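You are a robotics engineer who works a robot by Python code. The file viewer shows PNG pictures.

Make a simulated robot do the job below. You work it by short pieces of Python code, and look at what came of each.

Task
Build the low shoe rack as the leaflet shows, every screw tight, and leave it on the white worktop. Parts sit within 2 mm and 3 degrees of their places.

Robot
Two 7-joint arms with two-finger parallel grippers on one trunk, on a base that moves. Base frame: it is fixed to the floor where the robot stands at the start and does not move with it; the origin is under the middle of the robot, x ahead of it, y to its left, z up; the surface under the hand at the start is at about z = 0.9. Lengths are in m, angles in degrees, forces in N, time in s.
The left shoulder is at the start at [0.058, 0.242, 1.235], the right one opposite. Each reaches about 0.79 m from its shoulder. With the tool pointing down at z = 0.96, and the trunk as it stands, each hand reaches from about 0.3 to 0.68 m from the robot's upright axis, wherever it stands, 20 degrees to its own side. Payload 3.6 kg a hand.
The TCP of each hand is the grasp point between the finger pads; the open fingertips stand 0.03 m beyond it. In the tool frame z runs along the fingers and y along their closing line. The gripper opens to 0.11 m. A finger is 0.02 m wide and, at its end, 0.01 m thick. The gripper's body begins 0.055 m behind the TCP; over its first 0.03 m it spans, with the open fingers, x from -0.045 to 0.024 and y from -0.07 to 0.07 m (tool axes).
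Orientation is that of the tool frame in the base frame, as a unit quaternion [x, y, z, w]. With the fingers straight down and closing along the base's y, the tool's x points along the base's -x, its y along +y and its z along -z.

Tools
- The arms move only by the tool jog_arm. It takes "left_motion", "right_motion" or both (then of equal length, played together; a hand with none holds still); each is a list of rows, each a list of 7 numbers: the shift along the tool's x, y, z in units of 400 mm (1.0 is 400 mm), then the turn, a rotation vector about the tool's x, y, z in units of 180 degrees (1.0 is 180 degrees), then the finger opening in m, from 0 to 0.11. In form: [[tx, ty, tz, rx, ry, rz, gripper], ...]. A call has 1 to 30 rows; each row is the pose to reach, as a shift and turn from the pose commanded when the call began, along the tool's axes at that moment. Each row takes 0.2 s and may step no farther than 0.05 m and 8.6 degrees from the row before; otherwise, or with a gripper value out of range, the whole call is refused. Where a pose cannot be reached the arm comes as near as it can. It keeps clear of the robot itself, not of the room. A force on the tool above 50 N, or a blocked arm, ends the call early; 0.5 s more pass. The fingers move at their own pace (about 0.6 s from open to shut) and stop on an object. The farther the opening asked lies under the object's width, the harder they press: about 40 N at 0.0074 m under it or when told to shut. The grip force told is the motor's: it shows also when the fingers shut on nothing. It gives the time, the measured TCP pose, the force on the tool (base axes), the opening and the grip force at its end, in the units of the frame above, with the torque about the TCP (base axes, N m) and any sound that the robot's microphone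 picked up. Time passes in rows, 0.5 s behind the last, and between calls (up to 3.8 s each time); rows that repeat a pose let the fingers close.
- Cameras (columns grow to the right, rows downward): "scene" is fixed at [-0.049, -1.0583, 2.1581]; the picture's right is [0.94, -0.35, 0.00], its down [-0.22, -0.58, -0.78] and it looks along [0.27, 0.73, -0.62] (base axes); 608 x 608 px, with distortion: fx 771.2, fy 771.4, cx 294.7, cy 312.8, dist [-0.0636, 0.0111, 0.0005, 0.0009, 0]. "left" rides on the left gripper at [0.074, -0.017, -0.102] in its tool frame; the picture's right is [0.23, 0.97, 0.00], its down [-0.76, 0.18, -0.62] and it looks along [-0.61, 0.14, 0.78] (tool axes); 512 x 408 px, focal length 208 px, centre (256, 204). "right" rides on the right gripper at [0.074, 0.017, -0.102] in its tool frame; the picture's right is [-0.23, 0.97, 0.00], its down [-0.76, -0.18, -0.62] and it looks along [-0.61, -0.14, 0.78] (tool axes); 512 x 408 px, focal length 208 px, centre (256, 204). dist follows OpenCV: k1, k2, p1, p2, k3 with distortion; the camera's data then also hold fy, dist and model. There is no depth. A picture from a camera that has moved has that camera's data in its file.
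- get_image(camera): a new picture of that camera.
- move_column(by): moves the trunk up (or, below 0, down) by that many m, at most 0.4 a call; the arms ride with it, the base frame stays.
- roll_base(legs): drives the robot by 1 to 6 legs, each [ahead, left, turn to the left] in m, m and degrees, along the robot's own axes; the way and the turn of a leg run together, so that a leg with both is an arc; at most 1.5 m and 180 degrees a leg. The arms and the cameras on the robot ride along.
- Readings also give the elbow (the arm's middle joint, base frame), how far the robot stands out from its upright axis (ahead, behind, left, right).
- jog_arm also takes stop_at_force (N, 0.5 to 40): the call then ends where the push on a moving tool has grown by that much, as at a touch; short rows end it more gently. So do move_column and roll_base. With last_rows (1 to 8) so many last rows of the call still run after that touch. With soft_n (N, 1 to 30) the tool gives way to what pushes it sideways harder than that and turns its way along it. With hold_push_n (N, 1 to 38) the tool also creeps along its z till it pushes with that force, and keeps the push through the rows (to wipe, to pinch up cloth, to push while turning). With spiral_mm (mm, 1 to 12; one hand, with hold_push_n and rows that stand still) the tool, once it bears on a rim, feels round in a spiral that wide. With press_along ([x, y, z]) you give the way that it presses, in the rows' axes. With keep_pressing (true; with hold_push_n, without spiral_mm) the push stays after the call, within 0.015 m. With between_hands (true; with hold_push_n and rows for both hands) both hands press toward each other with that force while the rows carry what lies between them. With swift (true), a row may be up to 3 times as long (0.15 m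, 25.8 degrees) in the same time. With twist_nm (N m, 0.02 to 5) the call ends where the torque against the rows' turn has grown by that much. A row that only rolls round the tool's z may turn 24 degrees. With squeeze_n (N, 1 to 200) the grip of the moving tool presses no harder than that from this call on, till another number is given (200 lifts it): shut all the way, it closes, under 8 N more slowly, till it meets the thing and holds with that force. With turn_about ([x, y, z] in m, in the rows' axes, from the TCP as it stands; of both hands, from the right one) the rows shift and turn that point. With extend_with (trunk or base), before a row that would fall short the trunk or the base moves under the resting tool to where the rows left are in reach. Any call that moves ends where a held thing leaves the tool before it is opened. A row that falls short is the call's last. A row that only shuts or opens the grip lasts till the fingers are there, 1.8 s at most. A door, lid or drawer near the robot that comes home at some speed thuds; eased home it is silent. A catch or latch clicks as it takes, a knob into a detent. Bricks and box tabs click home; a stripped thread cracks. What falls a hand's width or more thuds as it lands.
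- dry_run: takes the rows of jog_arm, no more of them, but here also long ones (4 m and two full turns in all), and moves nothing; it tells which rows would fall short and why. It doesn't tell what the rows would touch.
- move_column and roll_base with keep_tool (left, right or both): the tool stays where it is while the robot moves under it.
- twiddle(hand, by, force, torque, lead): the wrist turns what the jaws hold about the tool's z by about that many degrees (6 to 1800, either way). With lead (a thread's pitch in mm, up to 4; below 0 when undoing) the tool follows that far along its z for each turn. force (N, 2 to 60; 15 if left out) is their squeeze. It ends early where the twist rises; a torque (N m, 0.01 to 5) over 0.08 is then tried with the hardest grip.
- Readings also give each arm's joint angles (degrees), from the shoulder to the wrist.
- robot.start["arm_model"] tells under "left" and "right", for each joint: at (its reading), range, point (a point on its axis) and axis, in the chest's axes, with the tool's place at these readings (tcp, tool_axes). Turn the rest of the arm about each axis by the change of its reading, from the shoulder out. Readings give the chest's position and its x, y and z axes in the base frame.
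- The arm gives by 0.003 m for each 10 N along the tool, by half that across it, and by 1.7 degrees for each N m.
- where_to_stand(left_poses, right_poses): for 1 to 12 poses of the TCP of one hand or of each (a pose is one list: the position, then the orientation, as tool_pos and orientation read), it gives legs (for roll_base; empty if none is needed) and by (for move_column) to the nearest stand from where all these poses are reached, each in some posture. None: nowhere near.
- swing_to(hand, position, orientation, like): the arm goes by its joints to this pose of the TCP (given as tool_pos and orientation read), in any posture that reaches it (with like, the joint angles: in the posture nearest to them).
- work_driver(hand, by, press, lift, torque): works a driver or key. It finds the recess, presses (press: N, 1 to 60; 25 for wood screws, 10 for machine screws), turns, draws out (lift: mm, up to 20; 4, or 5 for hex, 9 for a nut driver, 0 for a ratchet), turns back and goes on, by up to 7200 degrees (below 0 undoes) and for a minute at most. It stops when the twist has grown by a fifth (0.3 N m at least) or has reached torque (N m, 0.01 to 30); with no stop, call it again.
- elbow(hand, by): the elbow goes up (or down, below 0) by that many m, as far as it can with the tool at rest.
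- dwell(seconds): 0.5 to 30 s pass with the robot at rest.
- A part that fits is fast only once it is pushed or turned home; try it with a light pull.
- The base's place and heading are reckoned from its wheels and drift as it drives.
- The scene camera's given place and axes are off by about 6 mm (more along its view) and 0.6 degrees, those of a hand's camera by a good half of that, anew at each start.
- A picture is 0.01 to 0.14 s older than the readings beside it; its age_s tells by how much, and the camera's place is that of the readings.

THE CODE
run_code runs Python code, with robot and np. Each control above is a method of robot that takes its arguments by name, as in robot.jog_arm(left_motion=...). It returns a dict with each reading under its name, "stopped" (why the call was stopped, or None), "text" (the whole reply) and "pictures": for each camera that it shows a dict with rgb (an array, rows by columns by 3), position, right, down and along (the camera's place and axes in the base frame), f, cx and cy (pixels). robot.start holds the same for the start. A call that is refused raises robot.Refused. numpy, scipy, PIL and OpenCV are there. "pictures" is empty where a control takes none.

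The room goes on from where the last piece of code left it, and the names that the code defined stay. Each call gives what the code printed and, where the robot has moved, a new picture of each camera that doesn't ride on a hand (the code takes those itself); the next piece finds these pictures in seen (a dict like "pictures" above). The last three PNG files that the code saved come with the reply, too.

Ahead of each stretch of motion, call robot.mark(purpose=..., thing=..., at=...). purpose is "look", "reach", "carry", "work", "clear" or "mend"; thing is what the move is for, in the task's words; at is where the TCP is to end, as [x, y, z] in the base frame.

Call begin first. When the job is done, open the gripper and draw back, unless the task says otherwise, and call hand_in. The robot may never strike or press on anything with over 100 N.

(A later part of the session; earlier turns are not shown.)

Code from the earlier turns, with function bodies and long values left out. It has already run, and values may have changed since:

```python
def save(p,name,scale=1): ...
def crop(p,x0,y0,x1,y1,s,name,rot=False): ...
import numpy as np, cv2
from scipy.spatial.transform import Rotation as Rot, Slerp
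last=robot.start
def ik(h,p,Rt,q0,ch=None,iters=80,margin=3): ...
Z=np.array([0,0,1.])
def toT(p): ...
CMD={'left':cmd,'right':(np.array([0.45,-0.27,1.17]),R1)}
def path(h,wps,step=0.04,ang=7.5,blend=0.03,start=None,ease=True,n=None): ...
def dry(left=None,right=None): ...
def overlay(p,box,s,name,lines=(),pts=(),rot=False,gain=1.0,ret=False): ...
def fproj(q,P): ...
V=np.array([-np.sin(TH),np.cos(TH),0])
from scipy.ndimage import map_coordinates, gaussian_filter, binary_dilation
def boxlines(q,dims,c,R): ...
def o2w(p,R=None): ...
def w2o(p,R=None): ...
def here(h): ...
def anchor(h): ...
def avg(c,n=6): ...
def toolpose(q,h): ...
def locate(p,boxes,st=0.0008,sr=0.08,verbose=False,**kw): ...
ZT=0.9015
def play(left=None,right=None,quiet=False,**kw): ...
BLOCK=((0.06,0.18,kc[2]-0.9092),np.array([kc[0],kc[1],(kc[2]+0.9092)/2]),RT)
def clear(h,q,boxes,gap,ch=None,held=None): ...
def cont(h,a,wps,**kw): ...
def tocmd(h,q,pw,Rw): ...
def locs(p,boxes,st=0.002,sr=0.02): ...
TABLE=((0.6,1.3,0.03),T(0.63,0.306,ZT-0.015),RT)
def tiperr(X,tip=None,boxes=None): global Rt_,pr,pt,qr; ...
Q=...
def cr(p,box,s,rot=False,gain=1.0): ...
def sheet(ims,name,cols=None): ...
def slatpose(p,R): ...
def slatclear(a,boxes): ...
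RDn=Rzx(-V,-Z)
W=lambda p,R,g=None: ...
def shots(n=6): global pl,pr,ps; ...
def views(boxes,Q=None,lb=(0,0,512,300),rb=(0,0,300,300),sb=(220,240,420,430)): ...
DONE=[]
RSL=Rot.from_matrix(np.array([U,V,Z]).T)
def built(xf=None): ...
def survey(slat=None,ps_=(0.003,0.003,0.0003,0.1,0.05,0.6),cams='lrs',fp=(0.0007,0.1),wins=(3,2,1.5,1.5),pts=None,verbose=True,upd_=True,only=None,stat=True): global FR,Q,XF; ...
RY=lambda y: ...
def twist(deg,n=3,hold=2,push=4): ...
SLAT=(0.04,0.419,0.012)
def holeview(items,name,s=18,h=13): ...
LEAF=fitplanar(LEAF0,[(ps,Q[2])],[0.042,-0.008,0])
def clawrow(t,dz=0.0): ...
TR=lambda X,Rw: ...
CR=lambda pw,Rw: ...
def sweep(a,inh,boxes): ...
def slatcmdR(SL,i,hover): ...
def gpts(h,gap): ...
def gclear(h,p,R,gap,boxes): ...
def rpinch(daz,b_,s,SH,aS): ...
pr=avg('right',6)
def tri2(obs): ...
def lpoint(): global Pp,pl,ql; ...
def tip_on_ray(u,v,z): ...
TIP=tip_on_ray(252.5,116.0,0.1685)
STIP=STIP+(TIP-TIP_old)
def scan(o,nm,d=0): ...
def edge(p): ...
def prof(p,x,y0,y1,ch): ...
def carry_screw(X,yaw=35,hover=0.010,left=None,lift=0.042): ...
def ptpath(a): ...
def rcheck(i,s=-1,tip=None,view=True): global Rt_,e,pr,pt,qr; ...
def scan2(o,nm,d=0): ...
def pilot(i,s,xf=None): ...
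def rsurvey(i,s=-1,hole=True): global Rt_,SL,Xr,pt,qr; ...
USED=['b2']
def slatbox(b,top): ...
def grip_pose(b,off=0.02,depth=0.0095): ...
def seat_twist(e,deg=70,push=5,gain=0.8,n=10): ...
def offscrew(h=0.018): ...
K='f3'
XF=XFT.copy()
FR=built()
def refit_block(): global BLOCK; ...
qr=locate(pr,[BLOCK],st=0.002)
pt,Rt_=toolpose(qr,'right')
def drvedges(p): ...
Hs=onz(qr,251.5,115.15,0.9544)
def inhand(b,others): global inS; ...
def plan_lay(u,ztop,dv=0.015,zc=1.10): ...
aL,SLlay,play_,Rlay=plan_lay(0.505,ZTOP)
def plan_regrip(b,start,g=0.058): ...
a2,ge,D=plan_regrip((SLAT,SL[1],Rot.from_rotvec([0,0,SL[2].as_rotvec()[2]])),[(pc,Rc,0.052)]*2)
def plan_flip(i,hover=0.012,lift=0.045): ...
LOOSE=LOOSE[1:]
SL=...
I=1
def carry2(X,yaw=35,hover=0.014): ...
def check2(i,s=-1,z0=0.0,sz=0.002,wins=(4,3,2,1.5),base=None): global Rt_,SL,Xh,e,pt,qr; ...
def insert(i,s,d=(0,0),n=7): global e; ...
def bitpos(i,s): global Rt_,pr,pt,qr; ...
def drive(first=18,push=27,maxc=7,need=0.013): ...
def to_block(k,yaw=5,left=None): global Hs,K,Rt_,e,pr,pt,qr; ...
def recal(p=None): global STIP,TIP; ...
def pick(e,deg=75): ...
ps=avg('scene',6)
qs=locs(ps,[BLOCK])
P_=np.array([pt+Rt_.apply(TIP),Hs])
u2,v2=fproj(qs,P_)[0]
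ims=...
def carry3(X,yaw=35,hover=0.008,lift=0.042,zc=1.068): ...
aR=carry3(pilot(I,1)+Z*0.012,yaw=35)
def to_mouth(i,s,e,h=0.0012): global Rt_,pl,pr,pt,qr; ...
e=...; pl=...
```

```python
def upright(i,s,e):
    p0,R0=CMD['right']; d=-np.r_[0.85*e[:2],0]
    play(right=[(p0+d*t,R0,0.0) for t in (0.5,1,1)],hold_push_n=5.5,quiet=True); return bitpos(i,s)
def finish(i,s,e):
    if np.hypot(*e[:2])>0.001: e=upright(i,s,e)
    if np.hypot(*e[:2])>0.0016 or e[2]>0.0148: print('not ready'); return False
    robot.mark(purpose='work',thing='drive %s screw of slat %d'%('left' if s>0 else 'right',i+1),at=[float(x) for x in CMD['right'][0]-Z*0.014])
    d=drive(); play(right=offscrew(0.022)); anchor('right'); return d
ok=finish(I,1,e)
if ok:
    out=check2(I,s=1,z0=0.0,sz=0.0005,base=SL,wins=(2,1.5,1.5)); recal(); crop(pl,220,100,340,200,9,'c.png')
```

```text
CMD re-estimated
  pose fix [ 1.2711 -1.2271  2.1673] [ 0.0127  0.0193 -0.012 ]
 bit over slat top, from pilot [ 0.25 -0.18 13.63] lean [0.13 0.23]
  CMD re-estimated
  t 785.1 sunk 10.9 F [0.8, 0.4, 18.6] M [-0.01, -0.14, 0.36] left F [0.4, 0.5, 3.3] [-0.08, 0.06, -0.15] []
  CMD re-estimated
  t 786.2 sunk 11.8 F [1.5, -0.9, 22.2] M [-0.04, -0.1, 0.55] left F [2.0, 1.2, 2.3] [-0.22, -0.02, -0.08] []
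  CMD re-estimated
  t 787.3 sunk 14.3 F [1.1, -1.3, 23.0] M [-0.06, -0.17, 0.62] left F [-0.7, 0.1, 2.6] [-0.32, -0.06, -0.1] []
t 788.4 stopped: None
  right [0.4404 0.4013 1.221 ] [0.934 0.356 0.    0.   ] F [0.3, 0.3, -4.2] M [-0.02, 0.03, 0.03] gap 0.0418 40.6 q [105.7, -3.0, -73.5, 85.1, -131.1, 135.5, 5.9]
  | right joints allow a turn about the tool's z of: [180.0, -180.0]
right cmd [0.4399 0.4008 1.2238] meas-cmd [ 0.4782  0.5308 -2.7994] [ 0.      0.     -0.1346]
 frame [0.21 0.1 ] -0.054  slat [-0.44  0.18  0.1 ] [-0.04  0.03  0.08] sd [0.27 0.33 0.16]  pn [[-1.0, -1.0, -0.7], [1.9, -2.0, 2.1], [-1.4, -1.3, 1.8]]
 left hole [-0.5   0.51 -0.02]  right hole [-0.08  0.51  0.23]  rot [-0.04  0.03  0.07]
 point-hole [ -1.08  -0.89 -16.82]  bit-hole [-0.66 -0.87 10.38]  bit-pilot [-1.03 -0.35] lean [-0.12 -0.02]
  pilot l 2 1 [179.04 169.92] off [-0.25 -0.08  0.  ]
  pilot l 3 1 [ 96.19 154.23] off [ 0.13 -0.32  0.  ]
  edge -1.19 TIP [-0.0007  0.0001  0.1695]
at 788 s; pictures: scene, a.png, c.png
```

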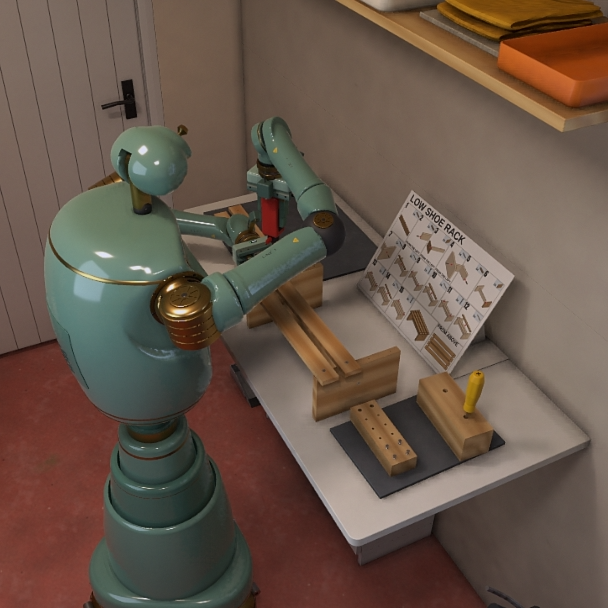

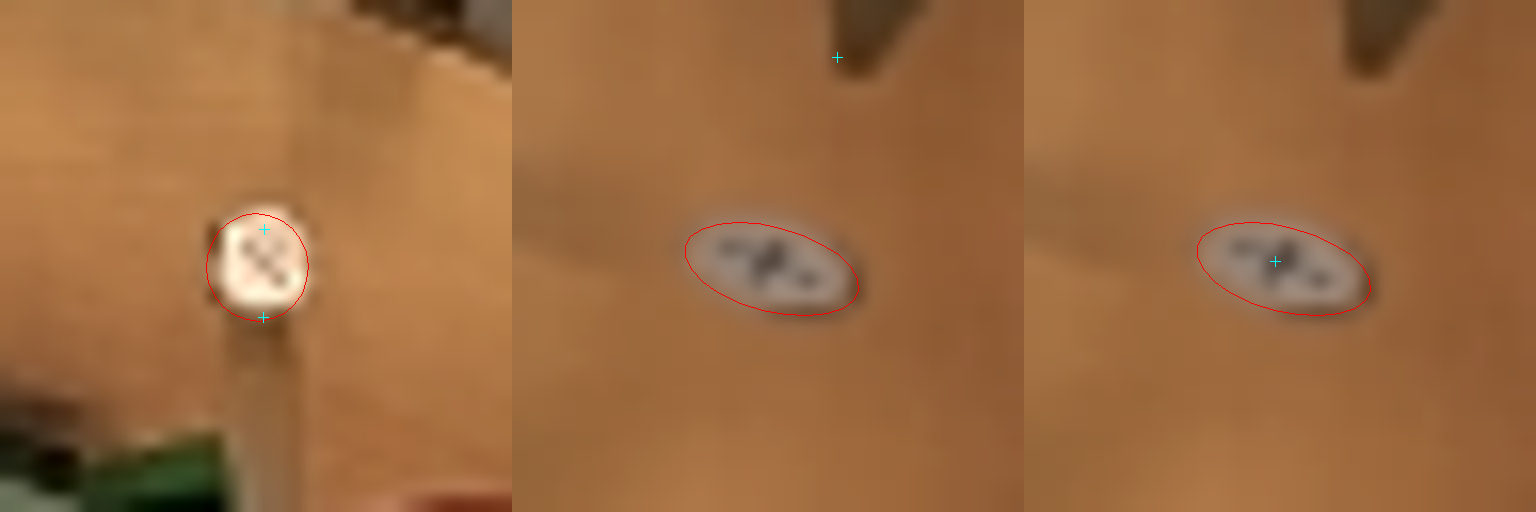

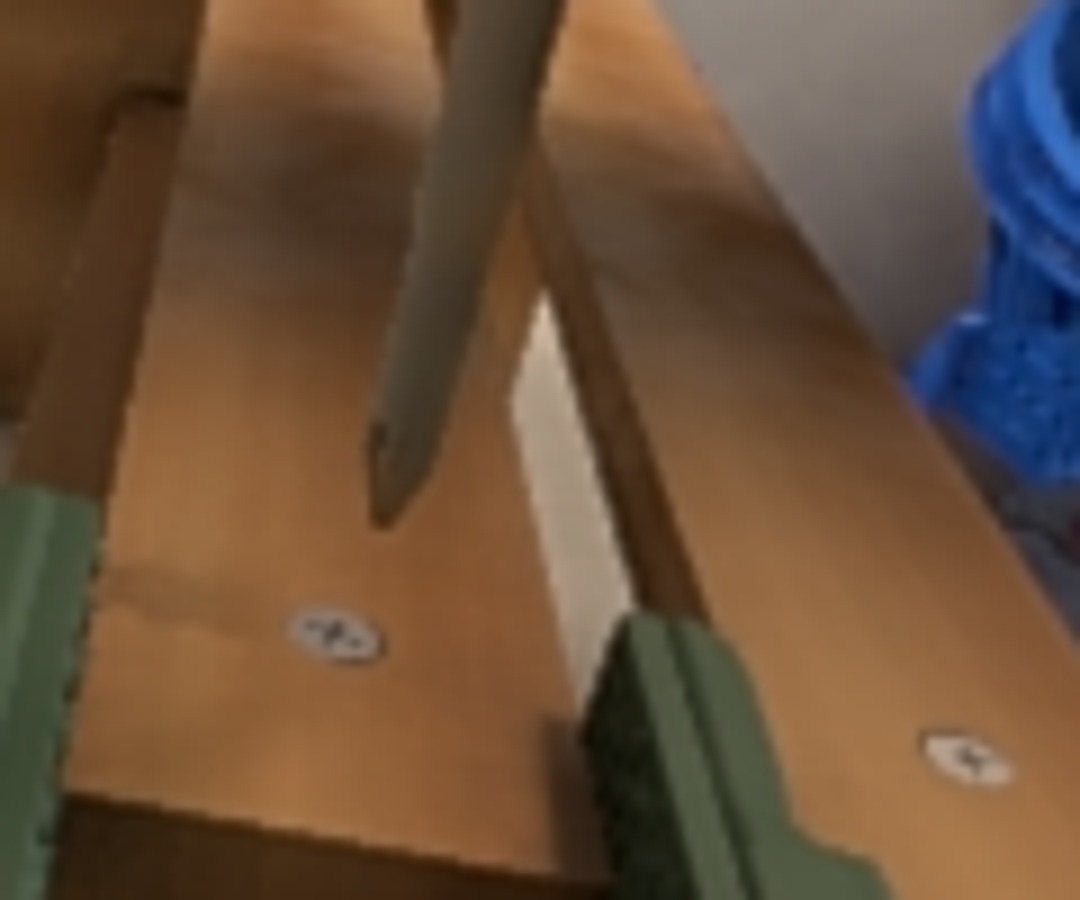

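```python
def retighten(i,s,e,n=5):
    p0,R0=CMD['right']; d=np.r_[-0.9*e[:2],0.0015-e[2]]
    robot.mark(purpose='work',thing='tighten screw of slat %d'%(i+1),at=[float(x) for x in p0+d])
    play(right=[(p0+d*[min(1,1.5*t),min(1,1.5*t),t],R0,0.0) for t in (0.4,0.8,1)],quiet=True)
    e=bitpos(i,s)
    if np.hypot(*e[:2])>0.0016: return False
    p0,R0=CMD['right']; p0=p0-np.r_[0.6*e[:2],0]
    for k in range(2):
        r=play(right=[(p0 if k==0 else CMD['right'][0],R0,0.0)]*(n if k==0 else 2),hold_push_n=27,quiet=True)
        print('  t',r['time'],r['right_tool_pos'],'F',r['right_wrist_force'],'M',r['right_moment'],'left',r['left_moment'],[l for l in r['text'].split('\n') if l.startswith(('heard','stopped'))])
        if r['right_moment'][2]>0.62: break
    play(right=offscrew(0.022)); anchor('right'); return True
pl_before=pl
e=pt+Rt_.apply(TIP)-(pilot(I,1)+Z*0.012)
print(retighten(I,1,e))
out=check2(I,s=1,z0=0.0,sz=0.0005,base=SL,wins=(2,1.5,1.5)); recal()
sheet([cr(pl_before,(243,160,273,180),24),cr(pl,(243,160,273,180),24)],'c.png')
```

```text
pose fix [ 2.2897 -1.2893  0.9219] [ 0.0541 -0.0393  0.0096]
 bit over slat top, from pilot [0.48 0.23 1.77] lean [-0.01  0.01]
  CMD re-estimated
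  t 790.4 [0.4412, 0.4017, 1.2088] F [1.1, -0.9, 25.9] M [-0.13, -0.28, 0.73] left [-0.09, 0.02, -0.17] []
t 791.6 stopped: None
  right [0.4409 0.4027 1.221 ] [ 0.934  0.357 -0.001  0.   ] F [0.6, 0.1, -3.5] M [-0.02, 0.03, 0.01] gap 0.0418 39.6 q [106.0, -3.2, -74.0, 84.6, -130.3, 134.7, 6.1]
  | right joints allow a turn about the tool's z of: [180.0, -180.0]
right cmd [0.4402 0.4012 1.2222] meas-cmd [ 0.6918  1.4793 -1.2116] [-0.0427 -0.0047  0.1182]
True
 frame [0.15 0.04] -0.055  slat [ 0.22 -0.01  0.08] [-0.05  0.04 -0.  ] sd [0.27 0.33 0.16]  pn [[-0.8, -1.0, -0.7], [1.3, -1.4, 1.7], [-1.3, -1.2, 1.7]]
 left hole [-0.6   0.43 -0.07]  right hole [0.15 0.43 0.22]  rot [-0.05  0.04  0.12]
 point-hole [ -0.04   0.46 -17.63]  bit-hole [0.34 0.48 9.57]  bit-pilot [-0.12  0.91] lean [-0.04 -0.02]
  pilot l 2 1 [179.1  169.88] off [-0.34 -0.09  0.  ]
  pilot l 3 1 [ 96.21 154.14] off [ 0.12 -0.36  0.  ]
  edge -1.18 TIP [-0.0007  0.0001  0.1695]
at 792 s; pictures: scene, a.png, c.png
```

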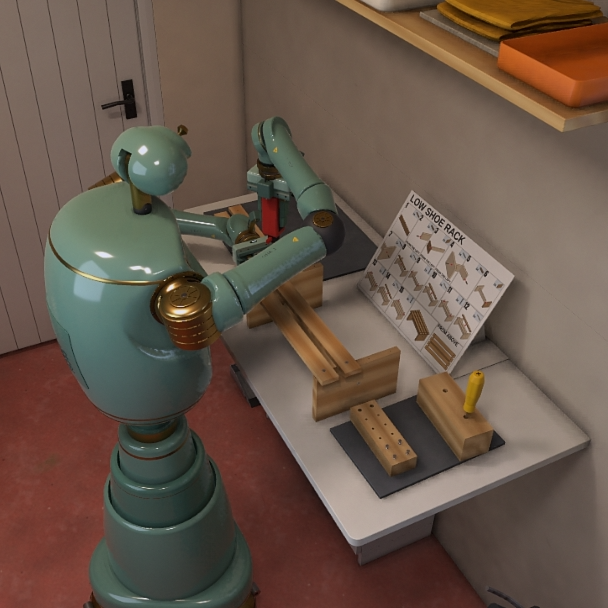

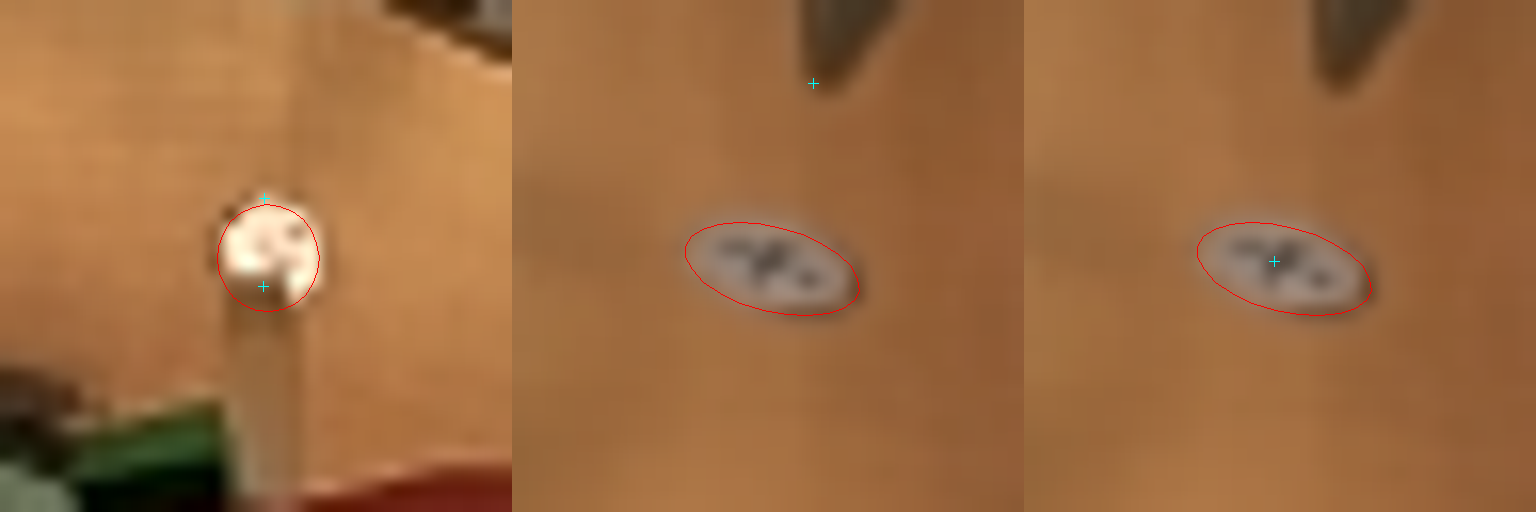

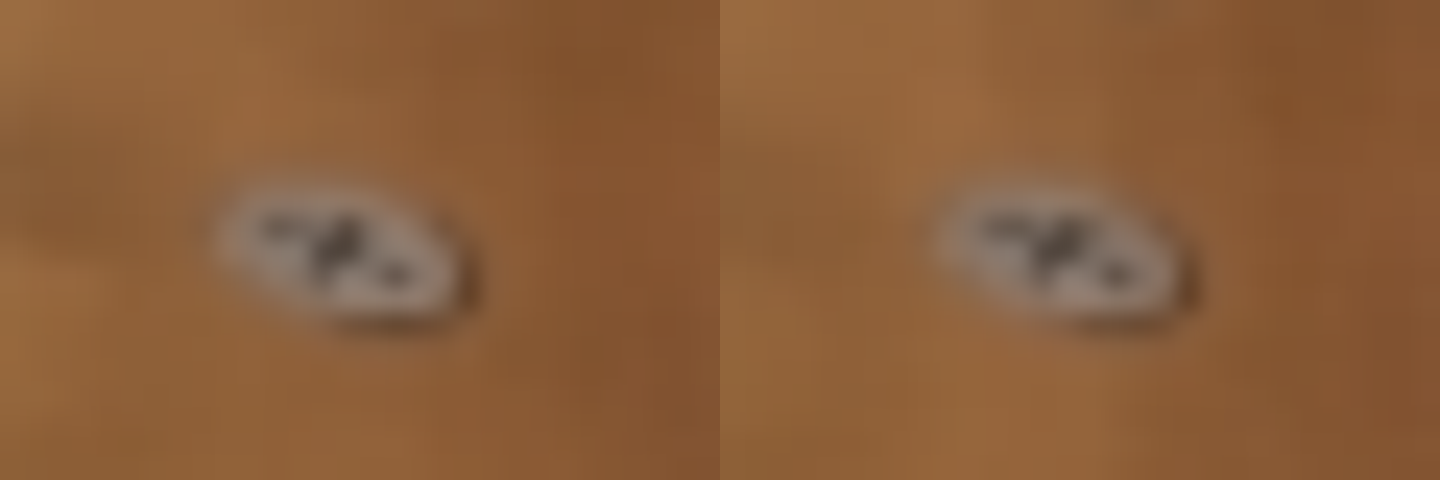

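```python
DONE.append((-0.0002,0.0003,0.0)); FR=built()
def plan_next(b,g=0.046):
    pg,Rg=grip_pose(b); anchor('left'); pc,Rc=CMD['left']; pc=pc; pw,Rw=o2w(pc,Rc)
    a=[(pc+Z*0.001,Rc,0.0445)]*2
    a=cont('left',a,[(pc+V*0.042+Z*0.002,Rc,0.0445)],step=0.022,ease=False)
    a=cont('left',a,[W(pw+V*0.085+Z*0.02,Rw,g),W(pg+Z*0.075-V*0.03,Rg,g),W(pg+Z*0.022,Rg,g)],step=0.034,ang=8,blend=0.02)
    q=np.array(last['left_joint angles']); em=0
    for p,R,g_ in a: q,e_=ik('left',p,R,q); em=max(em,e_)
    print(' ik',q.round(),em,len(a),'clear',np.min([gclear('left',*o2w(p,R),g_,FR+LOOSE) for p,R,g_ in a[3:]],0))
    return a,pg,Rg
print([toT(b[1]).round(3) for b in LOOSE])
LOOSE=[LOOSE[1],LOOSE[0]]
aL,pg,Rg=plan_next(LOOSE[0]); dry(left=aL)
```

```text
[array([0.534, 0.651, 0.915]), array([0.59 , 0.666, 0.915])]
 ik [  69.   60.  -71.   84. -134.  102. -102.] 4.446191826588989e-05 20 clear [0.073 0.039 0.4   0.019 0.019 0.013 0.013]
every row is in reach
at 792 s; pictures: scene
```

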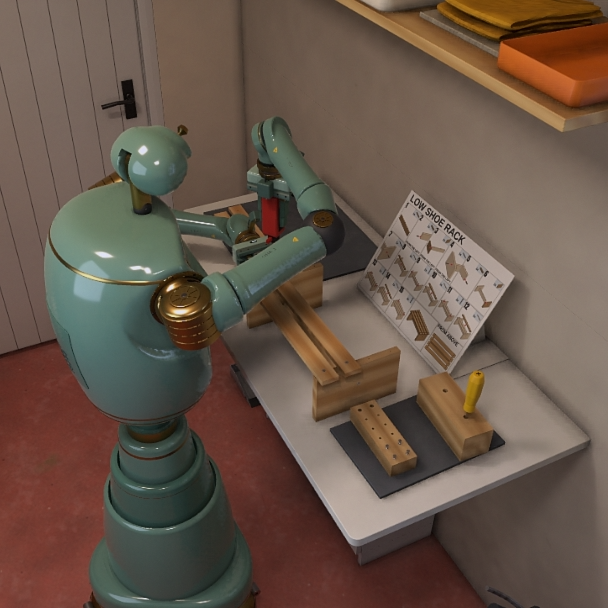

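```python
to_block('f4',yaw=-40,left=aL)
pl=avg('left',6); ql=locate(pl,LOOSE,st=0.002,sr=0.15); ptL,RtL=toolpose(ql,'left'); print('left tool - grip',LOOSE[0][2].inv().apply(ptL-pg)*1000,np.degrees((RtL*Rg.inv()).as_rotvec()))
overlay(ql,(140,0,460,260),4,'b.png',lines=boxlines(ql,*LOOSE[0])+boxlines(ql,*LOOSE[1]))
ps=avg('scene',8); qs=locs(ps,[BLOCK]+FR[1:3]); overlay(qs,(195,190,335,310),8,'c.png',lines=boxlines(qs,*LOOSE[0])+boxlines(qs,*LOOSE[1]),gain=1.3)
```

```text
clearance 0.02 18
t 796.6 stopped: None
  left [0.5087 0.7535 0.9648] [ 0.736 -0.677 -0.006 -0.003] F [0.2, 0.4, 0.1] M [-0.01, -0.01, 0.05] gap 0.046 0.0 q [68.6, 60.2, -71.4, 83.9, -134.5, 101.9, -102.0]
  right [ 0.5047 -0.1359  1.1423] [ 0.959 -0.283 -0.001 -0.001] F [0.2, -0.1, -3.1] M [0.04, 0.01, -0.02] gap 0.0418 39.6 q [100.5, 85.8, -82.7, 109.0, -130.5, 127.3, 18.8]
  | left joints allow a turn about the tool's z of: [70.0, -290.0]
  | right joints allow a turn about the tool's z of: [150.0, -190.0]
left cmd [0.5092 0.75   0.9638] meas-cmd [-0.5008  3.5138  1.    ] [0.7189 0.272  0.2038]
right cmd [ 0.5037 -0.1358  1.1409] meas-cmd [ 0.9581 -0.1029  1.4   ] [0.1425 0.0772 0.2535]
  pose fix [ 1.4097 -2.2743  0.5172] [-0.0234 -0.0131 -0.0017]
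  edge -1.3 TIP [-0.0005  0.0001  0.1695]
  head f4 px [253.04 112.18] r 3.94 n 24 off [-0.44 -2.71 -0.13]
 tip-head [ 1.52 -1.07 18.57]
  pose fix [-1.0303 -0.1606 -0.5178] [ 0.002 -0.007  0.183]
left tool - grip [-1.5337  2.1823 22.0223] [0.6578 0.2698 0.4584]
  view 0 box 0 e0:13:+0.78 e1:15:+0.23 e3:15:+0.05 e4:44:-0.39 e5:37:+0.06 e7:44:-0.24 e8:9:-0.07 e9:9:-0.19 e10:9:+0.05
  view 0 box 1 e0:32:+0.26 e3:32:-0.05 e5:4:+0.03 e6:4:+0.23 e7:2:+0.75 e8:26:+0.23 e10:35:+0.18 e11:36:+0.03
  view 0 box 2 e8:17:+0.18
  scene fix [-1.1025 -1.926   1.9785]
at 797 s; pictures: scene, a.png, b.png, c.png
```

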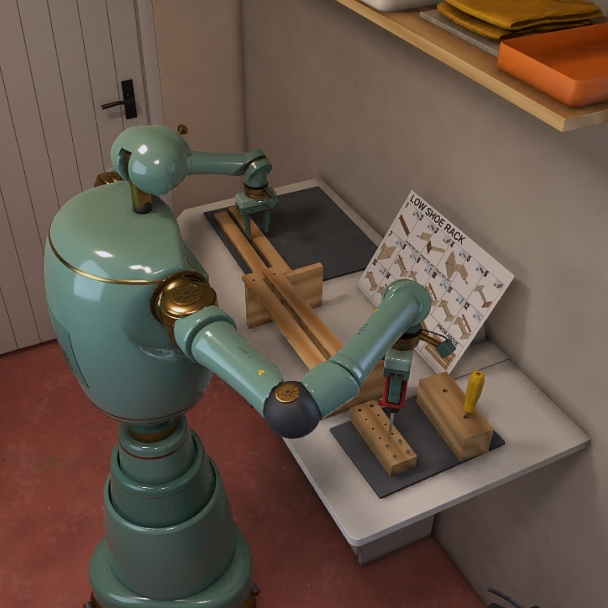

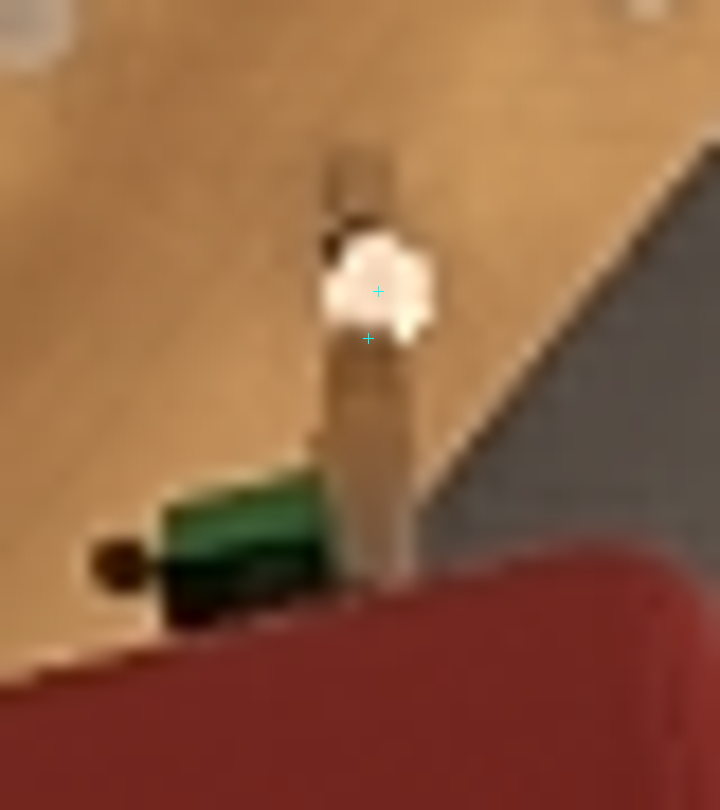

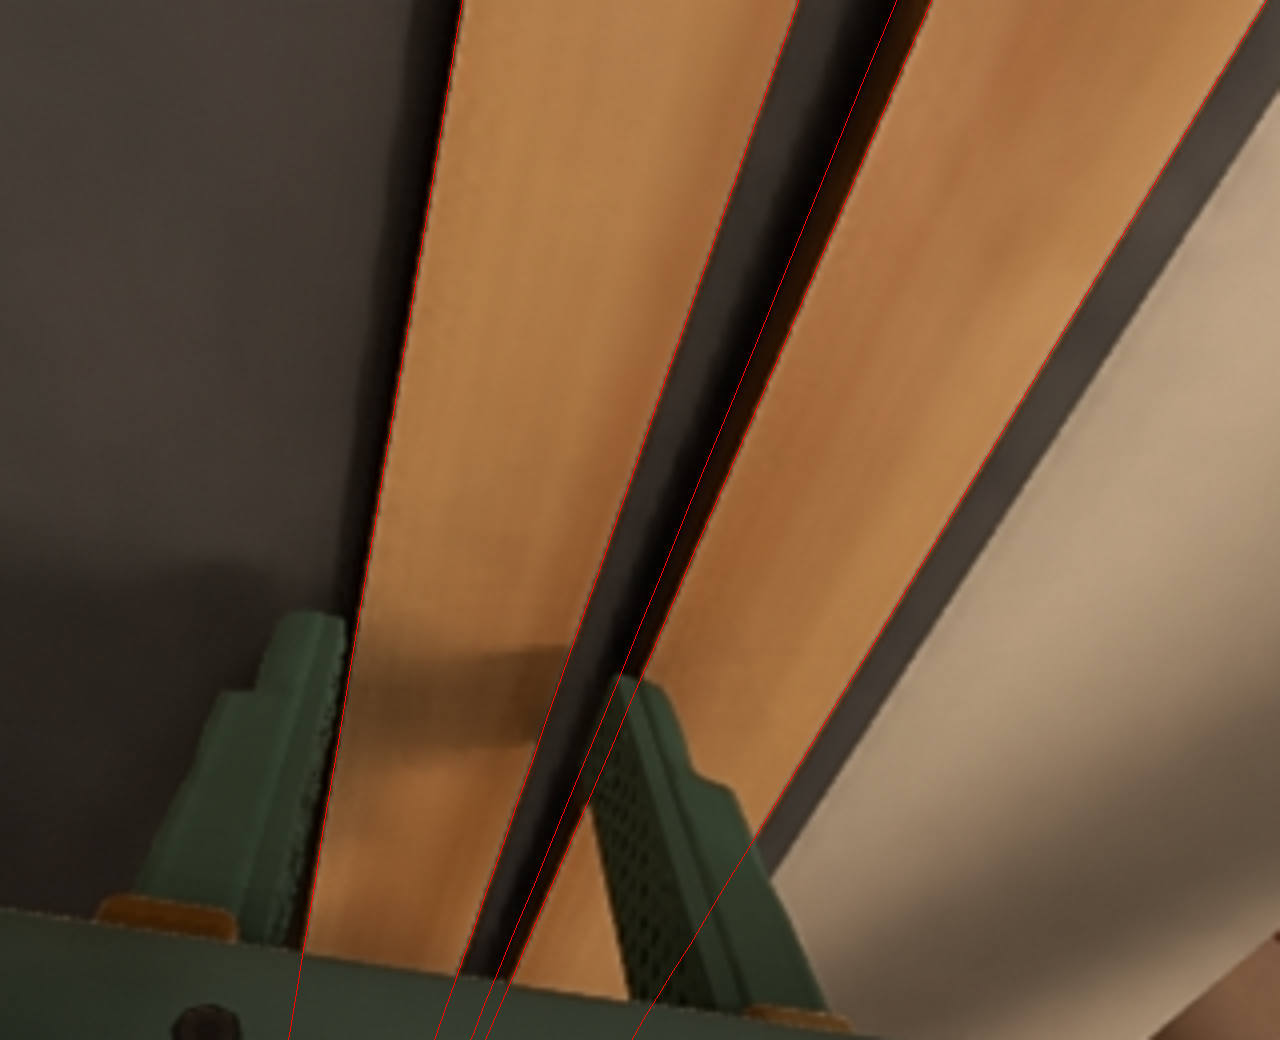

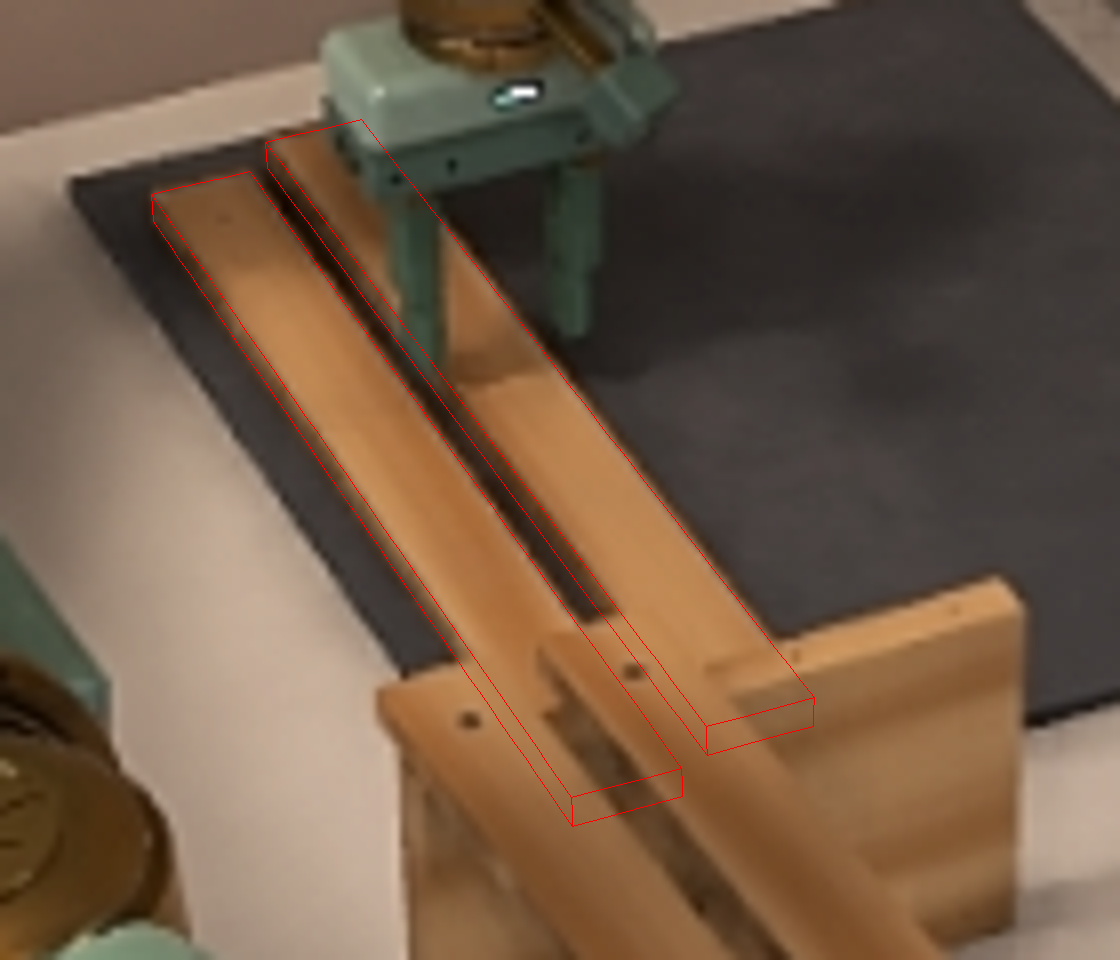

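```python
def grab(b,pg,Rg,bias=0.0005):
    pgc,Rgc=tocmd('left',ql,pg+b[2].apply([bias,0,0]),Rg); pc,Rc=CMD['left']; d=pgc-pc
    robot.mark(purpose='reach',thing='slat %d'%(len(DONE)+1),at=[float(x) for x in pgc])
    r=play(left=[(pc+d*[min(1,2*t),min(1,2*t),t],Rgc,0.046) for t in (0.25,0.5,0.75,1)],stop_at_force=4)
    if r['stopped']: return False
    play(left=[(pgc,Rgc,0.0)]*3); return abs(last['left_finger_gap']-0.0392)<0.001
print(grab(LOOSE[0],pg,Rg)); anchor('left')
e=pick(e,deg=70)
pl=avg('left',6); inhand(LOOSE[0],[LOOSE[1]])
```

```text
t 797.9 stopped: None
  left [0.5093 0.7496 0.9434] [ 0.733 -0.68  -0.001  0.   ] F [0.4, 1.2, 0.9] M [-0.02, -0.03, -0.03] gap 0.046 0.1 q [66.1, 59.1, -71.0, 82.7, -133.7, 98.5, -101.1]
  | left joints allow a turn about the tool's z of: [70.0, -290.0]
left cmd [0.5115 0.7477 0.9418] meas-cmd [-2.1889  1.8972  1.587 ] [0.7362 0.3528 0.1761]
t 798.9 stopped: None
  left [0.5093 0.7501 0.9442] [ 0.734 -0.679  0.001 -0.001] F [0.1, 0.2, 0.2] M [-0.01, 0.04, 0.0] gap 0.0391 40.5 q [66.0, 59.2, -71.0, 82.6, -133.6, 98.4, -101.2]
  | left joints allow a turn about the tool's z of: [70.0, -290.0]
left cmd [0.5115 0.7477 0.9418] meas-cmd [-2.1889  2.3972  2.387 ] [0.6636 0.1079 0.3393]
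True
  pose fix [ 1.4407 -1.9831  1.7401] [ 0.0002 -0.0155  0.0308]
tip - target [ 0.4  -0.98  2.46]
  CMD re-estimated
t 803.0 stopped: None
  right [ 0.5024 -0.1336  1.1215] [ 0.948  0.32   0.001 -0.001] F [0.2, 0.8, 3.0] M [0.05, -0.02, 0.04] gap 0.0418 40.0 q [96.3, 86.4, -82.2, 110.4, -128.7, 121.9, -47.7]
  | right joints allow a turn about the tool's z of: [220.0, -120.0]
right cmd [ 0.5025 -0.1341  1.1201] meas-cmd [-0.1466  0.5224  1.3701] [ 0.1449 -0.0724  0.4406]
  pose fix [ 0.419  -1.7979  0.9504] [-0.006  -0.0044  0.0908]
tip - target [ 0.66  2.02 -2.29]
  pose fix [-0.1205  0.1328  0.7783] [0.0409 0.0368 0.0733]
 inS [0.02   0.     0.0297] [-0.05  0.   -0.15]
at 805 s; pictures: scene, a.png
```

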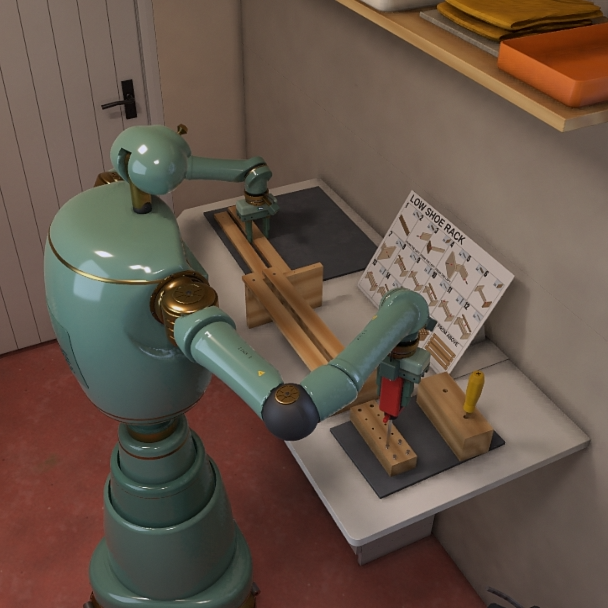

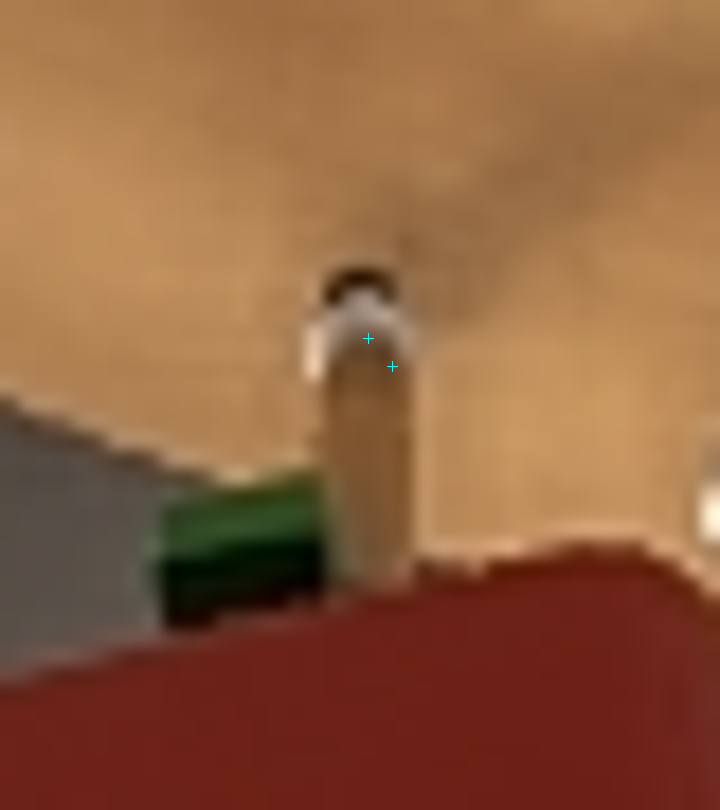

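```python
USED.append(K); I=2; CUR=LOOSE.pop(0)
def lay(u,ztop,dv,right=None):
    global SL,SLlay
    aL,SLlay,play_,Rlay=plan_lay(u,ztop,dv=dv,zc=max(1.10,ztop+0.065)); print(len(aL),slatclear(aL[2:],FR+[LEAF]+LOOSE))
    r=dry(left=aL)
    if 'every row is in reach' not in r['text']: return
    robot.mark(purpose='carry',thing='slat %d (onto the rack, to flip it)'%(I+1),at=[float(x) for x in w2o(play_)])
    play(left=aL,right=right); pc,Rc=CMD['left']
    if abs(last['left_finger_gap']-0.039)<0.001: play(left=[(pc-Z*z,Rc,0.0) for z in (0.004,0.008,0.012)],stop_at_force=2.5)
    shots(6); b=slatpose(*here('left')); SL=(SLAT,b[1]*[1,1,0]+Z*SLlay[1][2],Rot.from_rotvec([0,0,b[2].as_rotvec()[2]]))
def fit_v(guess=(-0.008,0.010)):
    """slat's place along its length from its right hole (right camera)"""
    global SL
    q=locate(pr,FR+[BLOCK],st=0.002); best=None; f=np.asarray(q['rgb'],float)[...,0]
    for dv in np.arange(guess[0],guess[1],0.0005):
        for du in np.arange(-0.004,0.0041,0.001):
            X=SL[1]+SL[2].apply([du,-0.1805+dv,0.006]); uv=fproj(q,np.array([X]))[0]-0.5
            if not(2<uv[0]<509 and 2<uv[1]<400): continue
            v_=map_coordinates(f,uv[::-1,None],order=1)[0]
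            if best is None or v_<best[0]: best=(v_,du,dv)
    print('  hole search',best)
    if best and best[0]<90: SL=(SLAT,SL[1]+SL[2].apply([0,best[2],0]),SL[2])
    return best
p0,R0=CMD['right']; aR=path('right',[(p0+Z*0.048,R0,0.0)],step=0.012)
lay(0.563,ZT+XF[6]+0.13,0.011,right=aR)
print(fit_v())
SL=survey(SL,ps_=(0.002,0.001,0.0005,0.1,0.2,0.5),only=dict(r=list(range(len(FR)+2))),verbose=False,wins=(3,2,1.5)); print(toT(SL[1]),toT(SLlay[1]))
views([SL]+FR,Q,lb=None,rb=(0,0,300,260),sb=(220,240,420,430))
```

```text
19 [0.055 0.008 0.008 0.098 0.042 0.174 0.074]
every row is in reach
t 809.2 stopped: None
  left [0.5402 0.2584 1.0732] [ 0.746 -0.666 -0.002 -0.002] F [-0.3, 0.6, -0.4] M [0.0, -0.01, 0.02] gap 0.0391 39.8 q [88.6, -3.7, -80.4, 73.2, -140.8, 121.1, -56.8]
  right [ 0.5032 -0.1361  1.1673] [ 0.948  0.319  0.001 -0.001] F [1.1, 0.8, -2.4] M [-0.01, 0.01, 0.01] gap 0.0418 39.4 q [101.4, 84.8, -78.8, 108.1, -134.2, 135.1, -55.9]
  | left joints allow a turn about the tool's z of: [120.0, -240.0]
  | right joints allow a turn about the tool's z of: [230.0, -110.0]
left cmd [0.5406 0.2597 1.0744] meas-cmd [-0.3549 -1.2805 -1.2299] [0.3236 0.0181 0.0912]
right cmd [ 0.5025 -0.1341  1.1681] meas-cmd [ 0.6534 -1.9776 -0.8299] [ 0.1449 -0.0725  0.332 ]
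  CMD re-estimated
t 810.5 stopped: stopped in row 3 (left hand): the force on the tool changed by as much as was asked; the commanded pose now lies on the row's line, as far along as the tool got
  left [0.5396 0.2593 1.0654] [ 0.745 -0.667 -0.001  0.   ] F [0.0, 1.0, -0.5] M [-0.02, 0.0, 0.01] gap 0.0391 40.3 q [87.5, -3.3, -80.7, 73.5, -141.0, 120.0, -56.3]
  | left joints allow a turn about the tool's z of: [120.0, -240.0]
  | stopped in row 3 (left hand): the force on the tool changed by as much as was asked; the commanded pose now lies on the row's line, as far along as the tool got
left cmd [0.5408 0.2591 1.0658] meas-cmd [-1.1581  0.2297 -0.3942] [ 0.0764  0.0854 -0.0706]
  pose fix [ 1.0349 -1.5486  1.8512] [-0.0574 -0.0124  0.0658]
  hole search None
None
 frame [-0.18 -0.35] 0.032  slat [0.36 1.56 0.19] [0.03 0.02 0.35] sd [0.26 0.68 0.35]  pn [[-0.3, -0.0, 0.6], [0.7, -1.8, 1.5], [-0.6, -0.6, 0.9]]
[0.5636 0.1772 1.037 ] [0.5631 0.1759 1.0368]
at 810 s; pictures: scene, b.png, c.png
```

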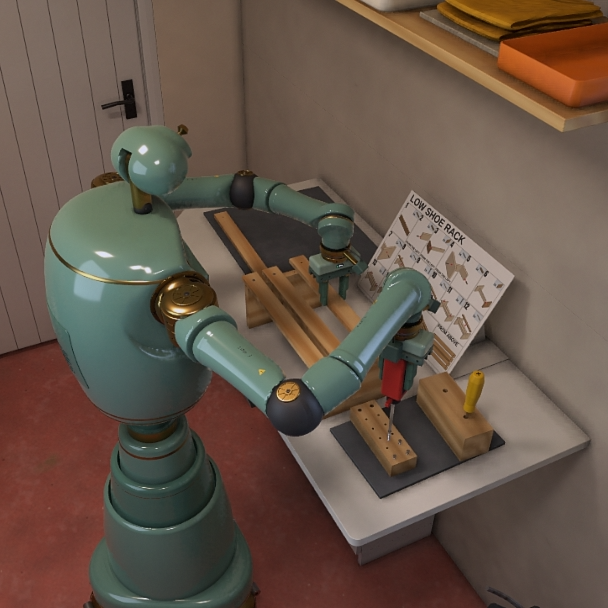

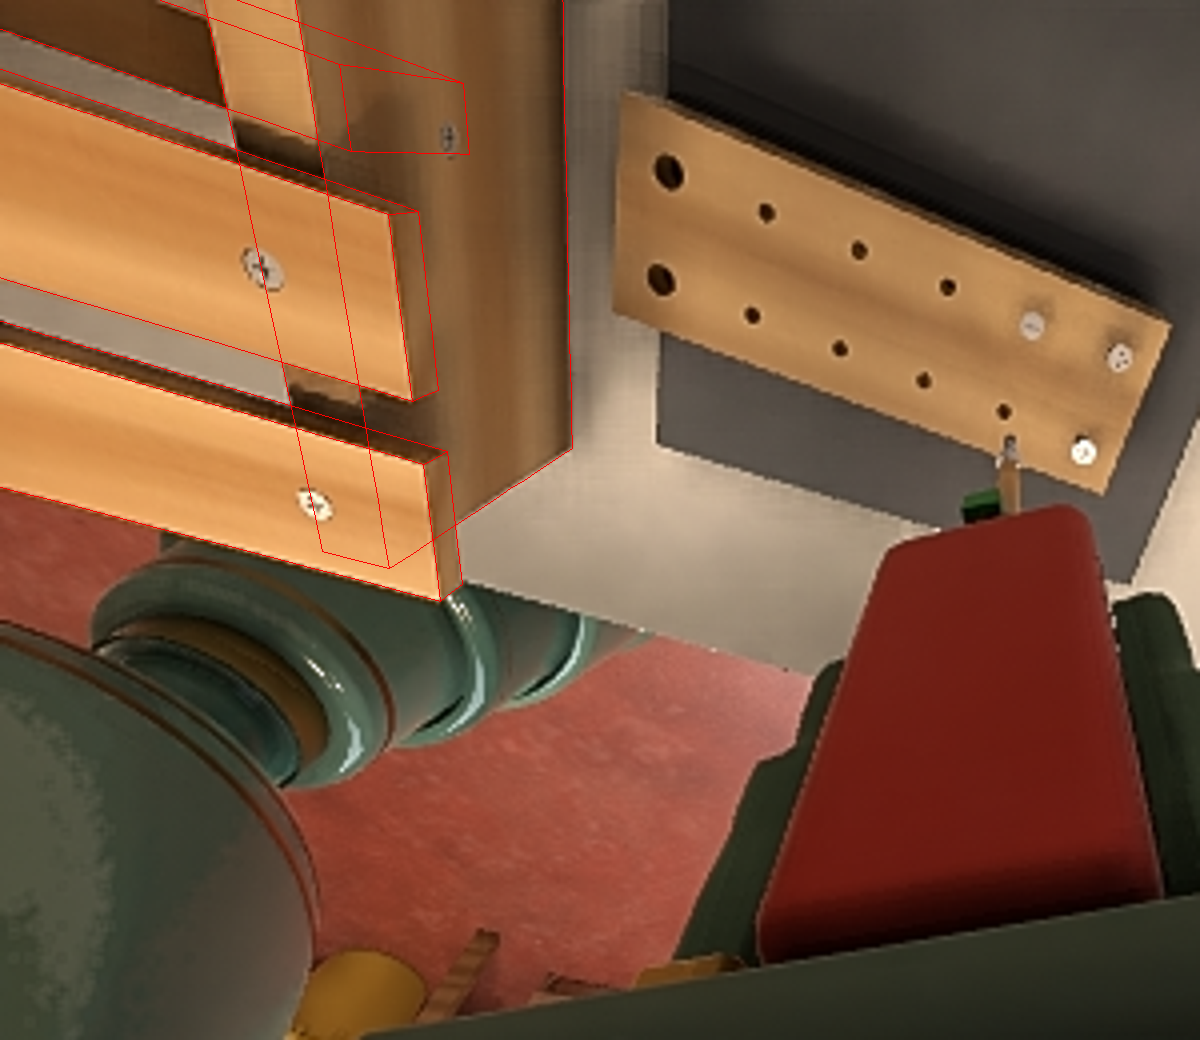

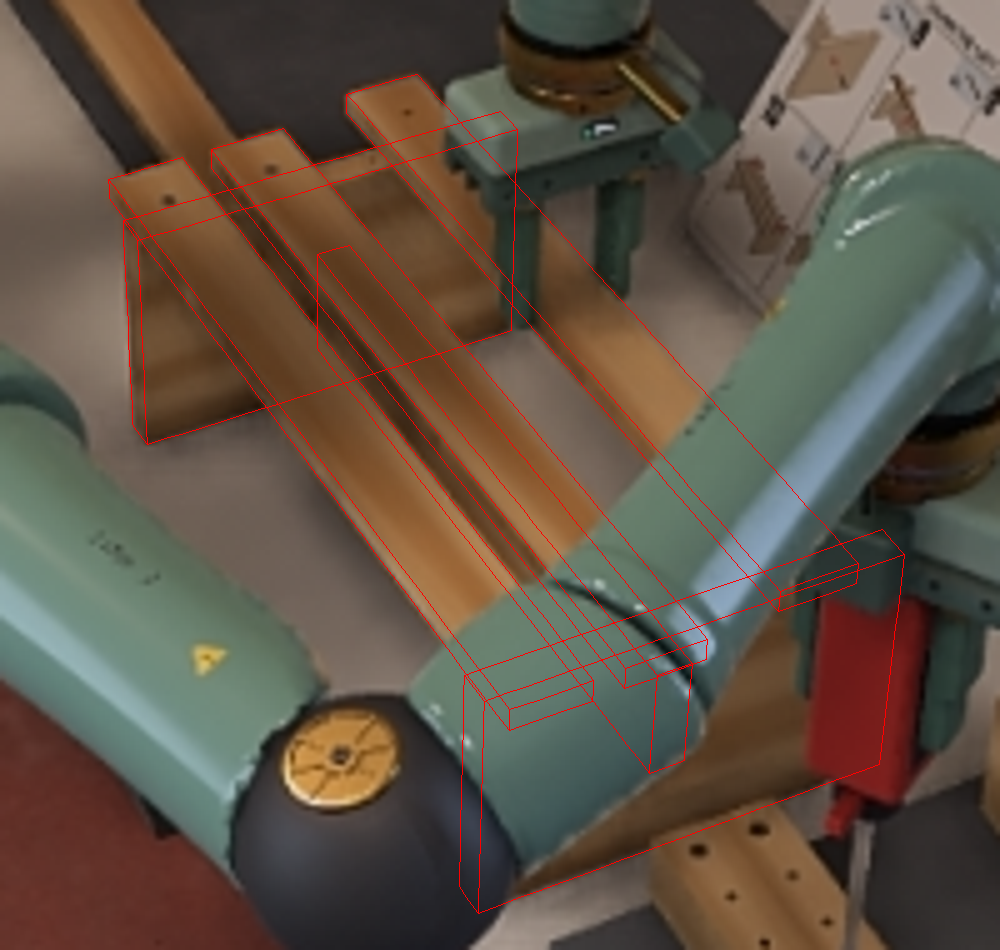

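```python
def regrip(do=True,others=()):
    global SL,ge
    anchor('left'); pc,Rc=CMD['left']
    a2,ge,D=plan_regrip((SLAT,SL[1],Rot.from_rotvec([0,0,SL[2].as_rotvec()[2]])),[(pc,Rc,0.052)]*2)
    cl=np.min([gclear('left',*o2w(p,R),g,FR+[SL,LEAF]+LOOSE) for p,R,g in a2[3:]],0); print(cl)
    q=np.array(last['left_joint angles']); em=0; qs_=[]
    for p,R,g_ in a2: q,e_=ik('left',p,R,q); em=max(em,e_); qs_.append(q)
    print(' ik',np.array(qs_)[::6].round(),q.round(),em,'arm',np.min([clear('left',q_,FR+[LEAF,TABLE],0.058) for q_ in qs_[3:]],0).round(3))
    r=dry(left=a2)
    if not do or 'every row is in reach' not in r['text'] or cl.min()<0.008 or q[5]<15: return False
    robot.mark(purpose='reach',thing='left end of slat %d (to flip it)'%(I+1),at=[float(x) for x in w2o(ge)])
    play(left=a2); shots(6)
    SL=survey(SL,ps_=(0.002,0.002,0.0005,0.1,0.2,0.4),only=dict(r=list(range(len(FR)+2))),verbose=False,wins=(4,3,2,1.5)); print(toT(SL[1]))
    ptL,RtL=toolpose(Q[0],'left'); print('tool in slat',SL[2].inv().apply(ptL-SL[1]),np.degrees((RtL*(SL[2]*RSL.inv()*RDn).inv()).as_rotvec()))
    views([SL]+FR,Q,lb=(60,0,460,260),rb=None,sb=(220,240,420,430)); return True
print(regrip())
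```

```text
[0.073 0.043 0.217 0.082 0.035 0.017 0.171 0.017]
 ik [[  87.   -3.  -81.   73. -141.  120.  -57.]
 [  83.   16.  -67.   92. -139.  124.  -38.]
 [  64.   28.  -43.   99. -135.  123.  -10.]
 [  42.   29.  -17.  101. -129.  119.   19.]
 [  31.   22.   -2.   91. -123.  122.   43.]] [  25.   11.    7.   84. -121.  122.   63.] 2.2491013369202526e-05 arm [0.073 0.043 0.217 0.082 0.035 0.171 0.03 ]
every row is in reach
t 817.1 stopped: None
  left [0.5131 0.4935 1.031 ] [ 0.471  0.528 -0.472  0.527] F [0.9, 0.2, 0.5] M [0.01, 0.02, 0.03] gap 0.0582 0.0 q [24.9, 11.5, 6.4, 83.9, -120.8, 121.7, 63.3]
  | left joints allow a turn about the tool's z of: [240.0, -130.0]
left cmd [0.5135 0.4939 1.0315] meas-cmd [-0.3602 -0.3931 -0.4545] [-0.0067  0.1143 -0.2783]
 frame [-0.26  0.16] 0.062  slat [-0.17  1.41 -0.32] [-0.03 -0.02 -0.2 ] sd [0.56 0.74 0.41]  pn [[-0.9, -2.4, 1.3], [0.6, -1.8, 1.6], [-1.0, -1.0, 1.3]]
[0.5634 0.1786 1.0366]
tool in slat [-0.0006  0.2498 -0.0048] [-0.0748  0.1387  0.156 ]
True
at 817 s; pictures: scene, a.png, c.png
```

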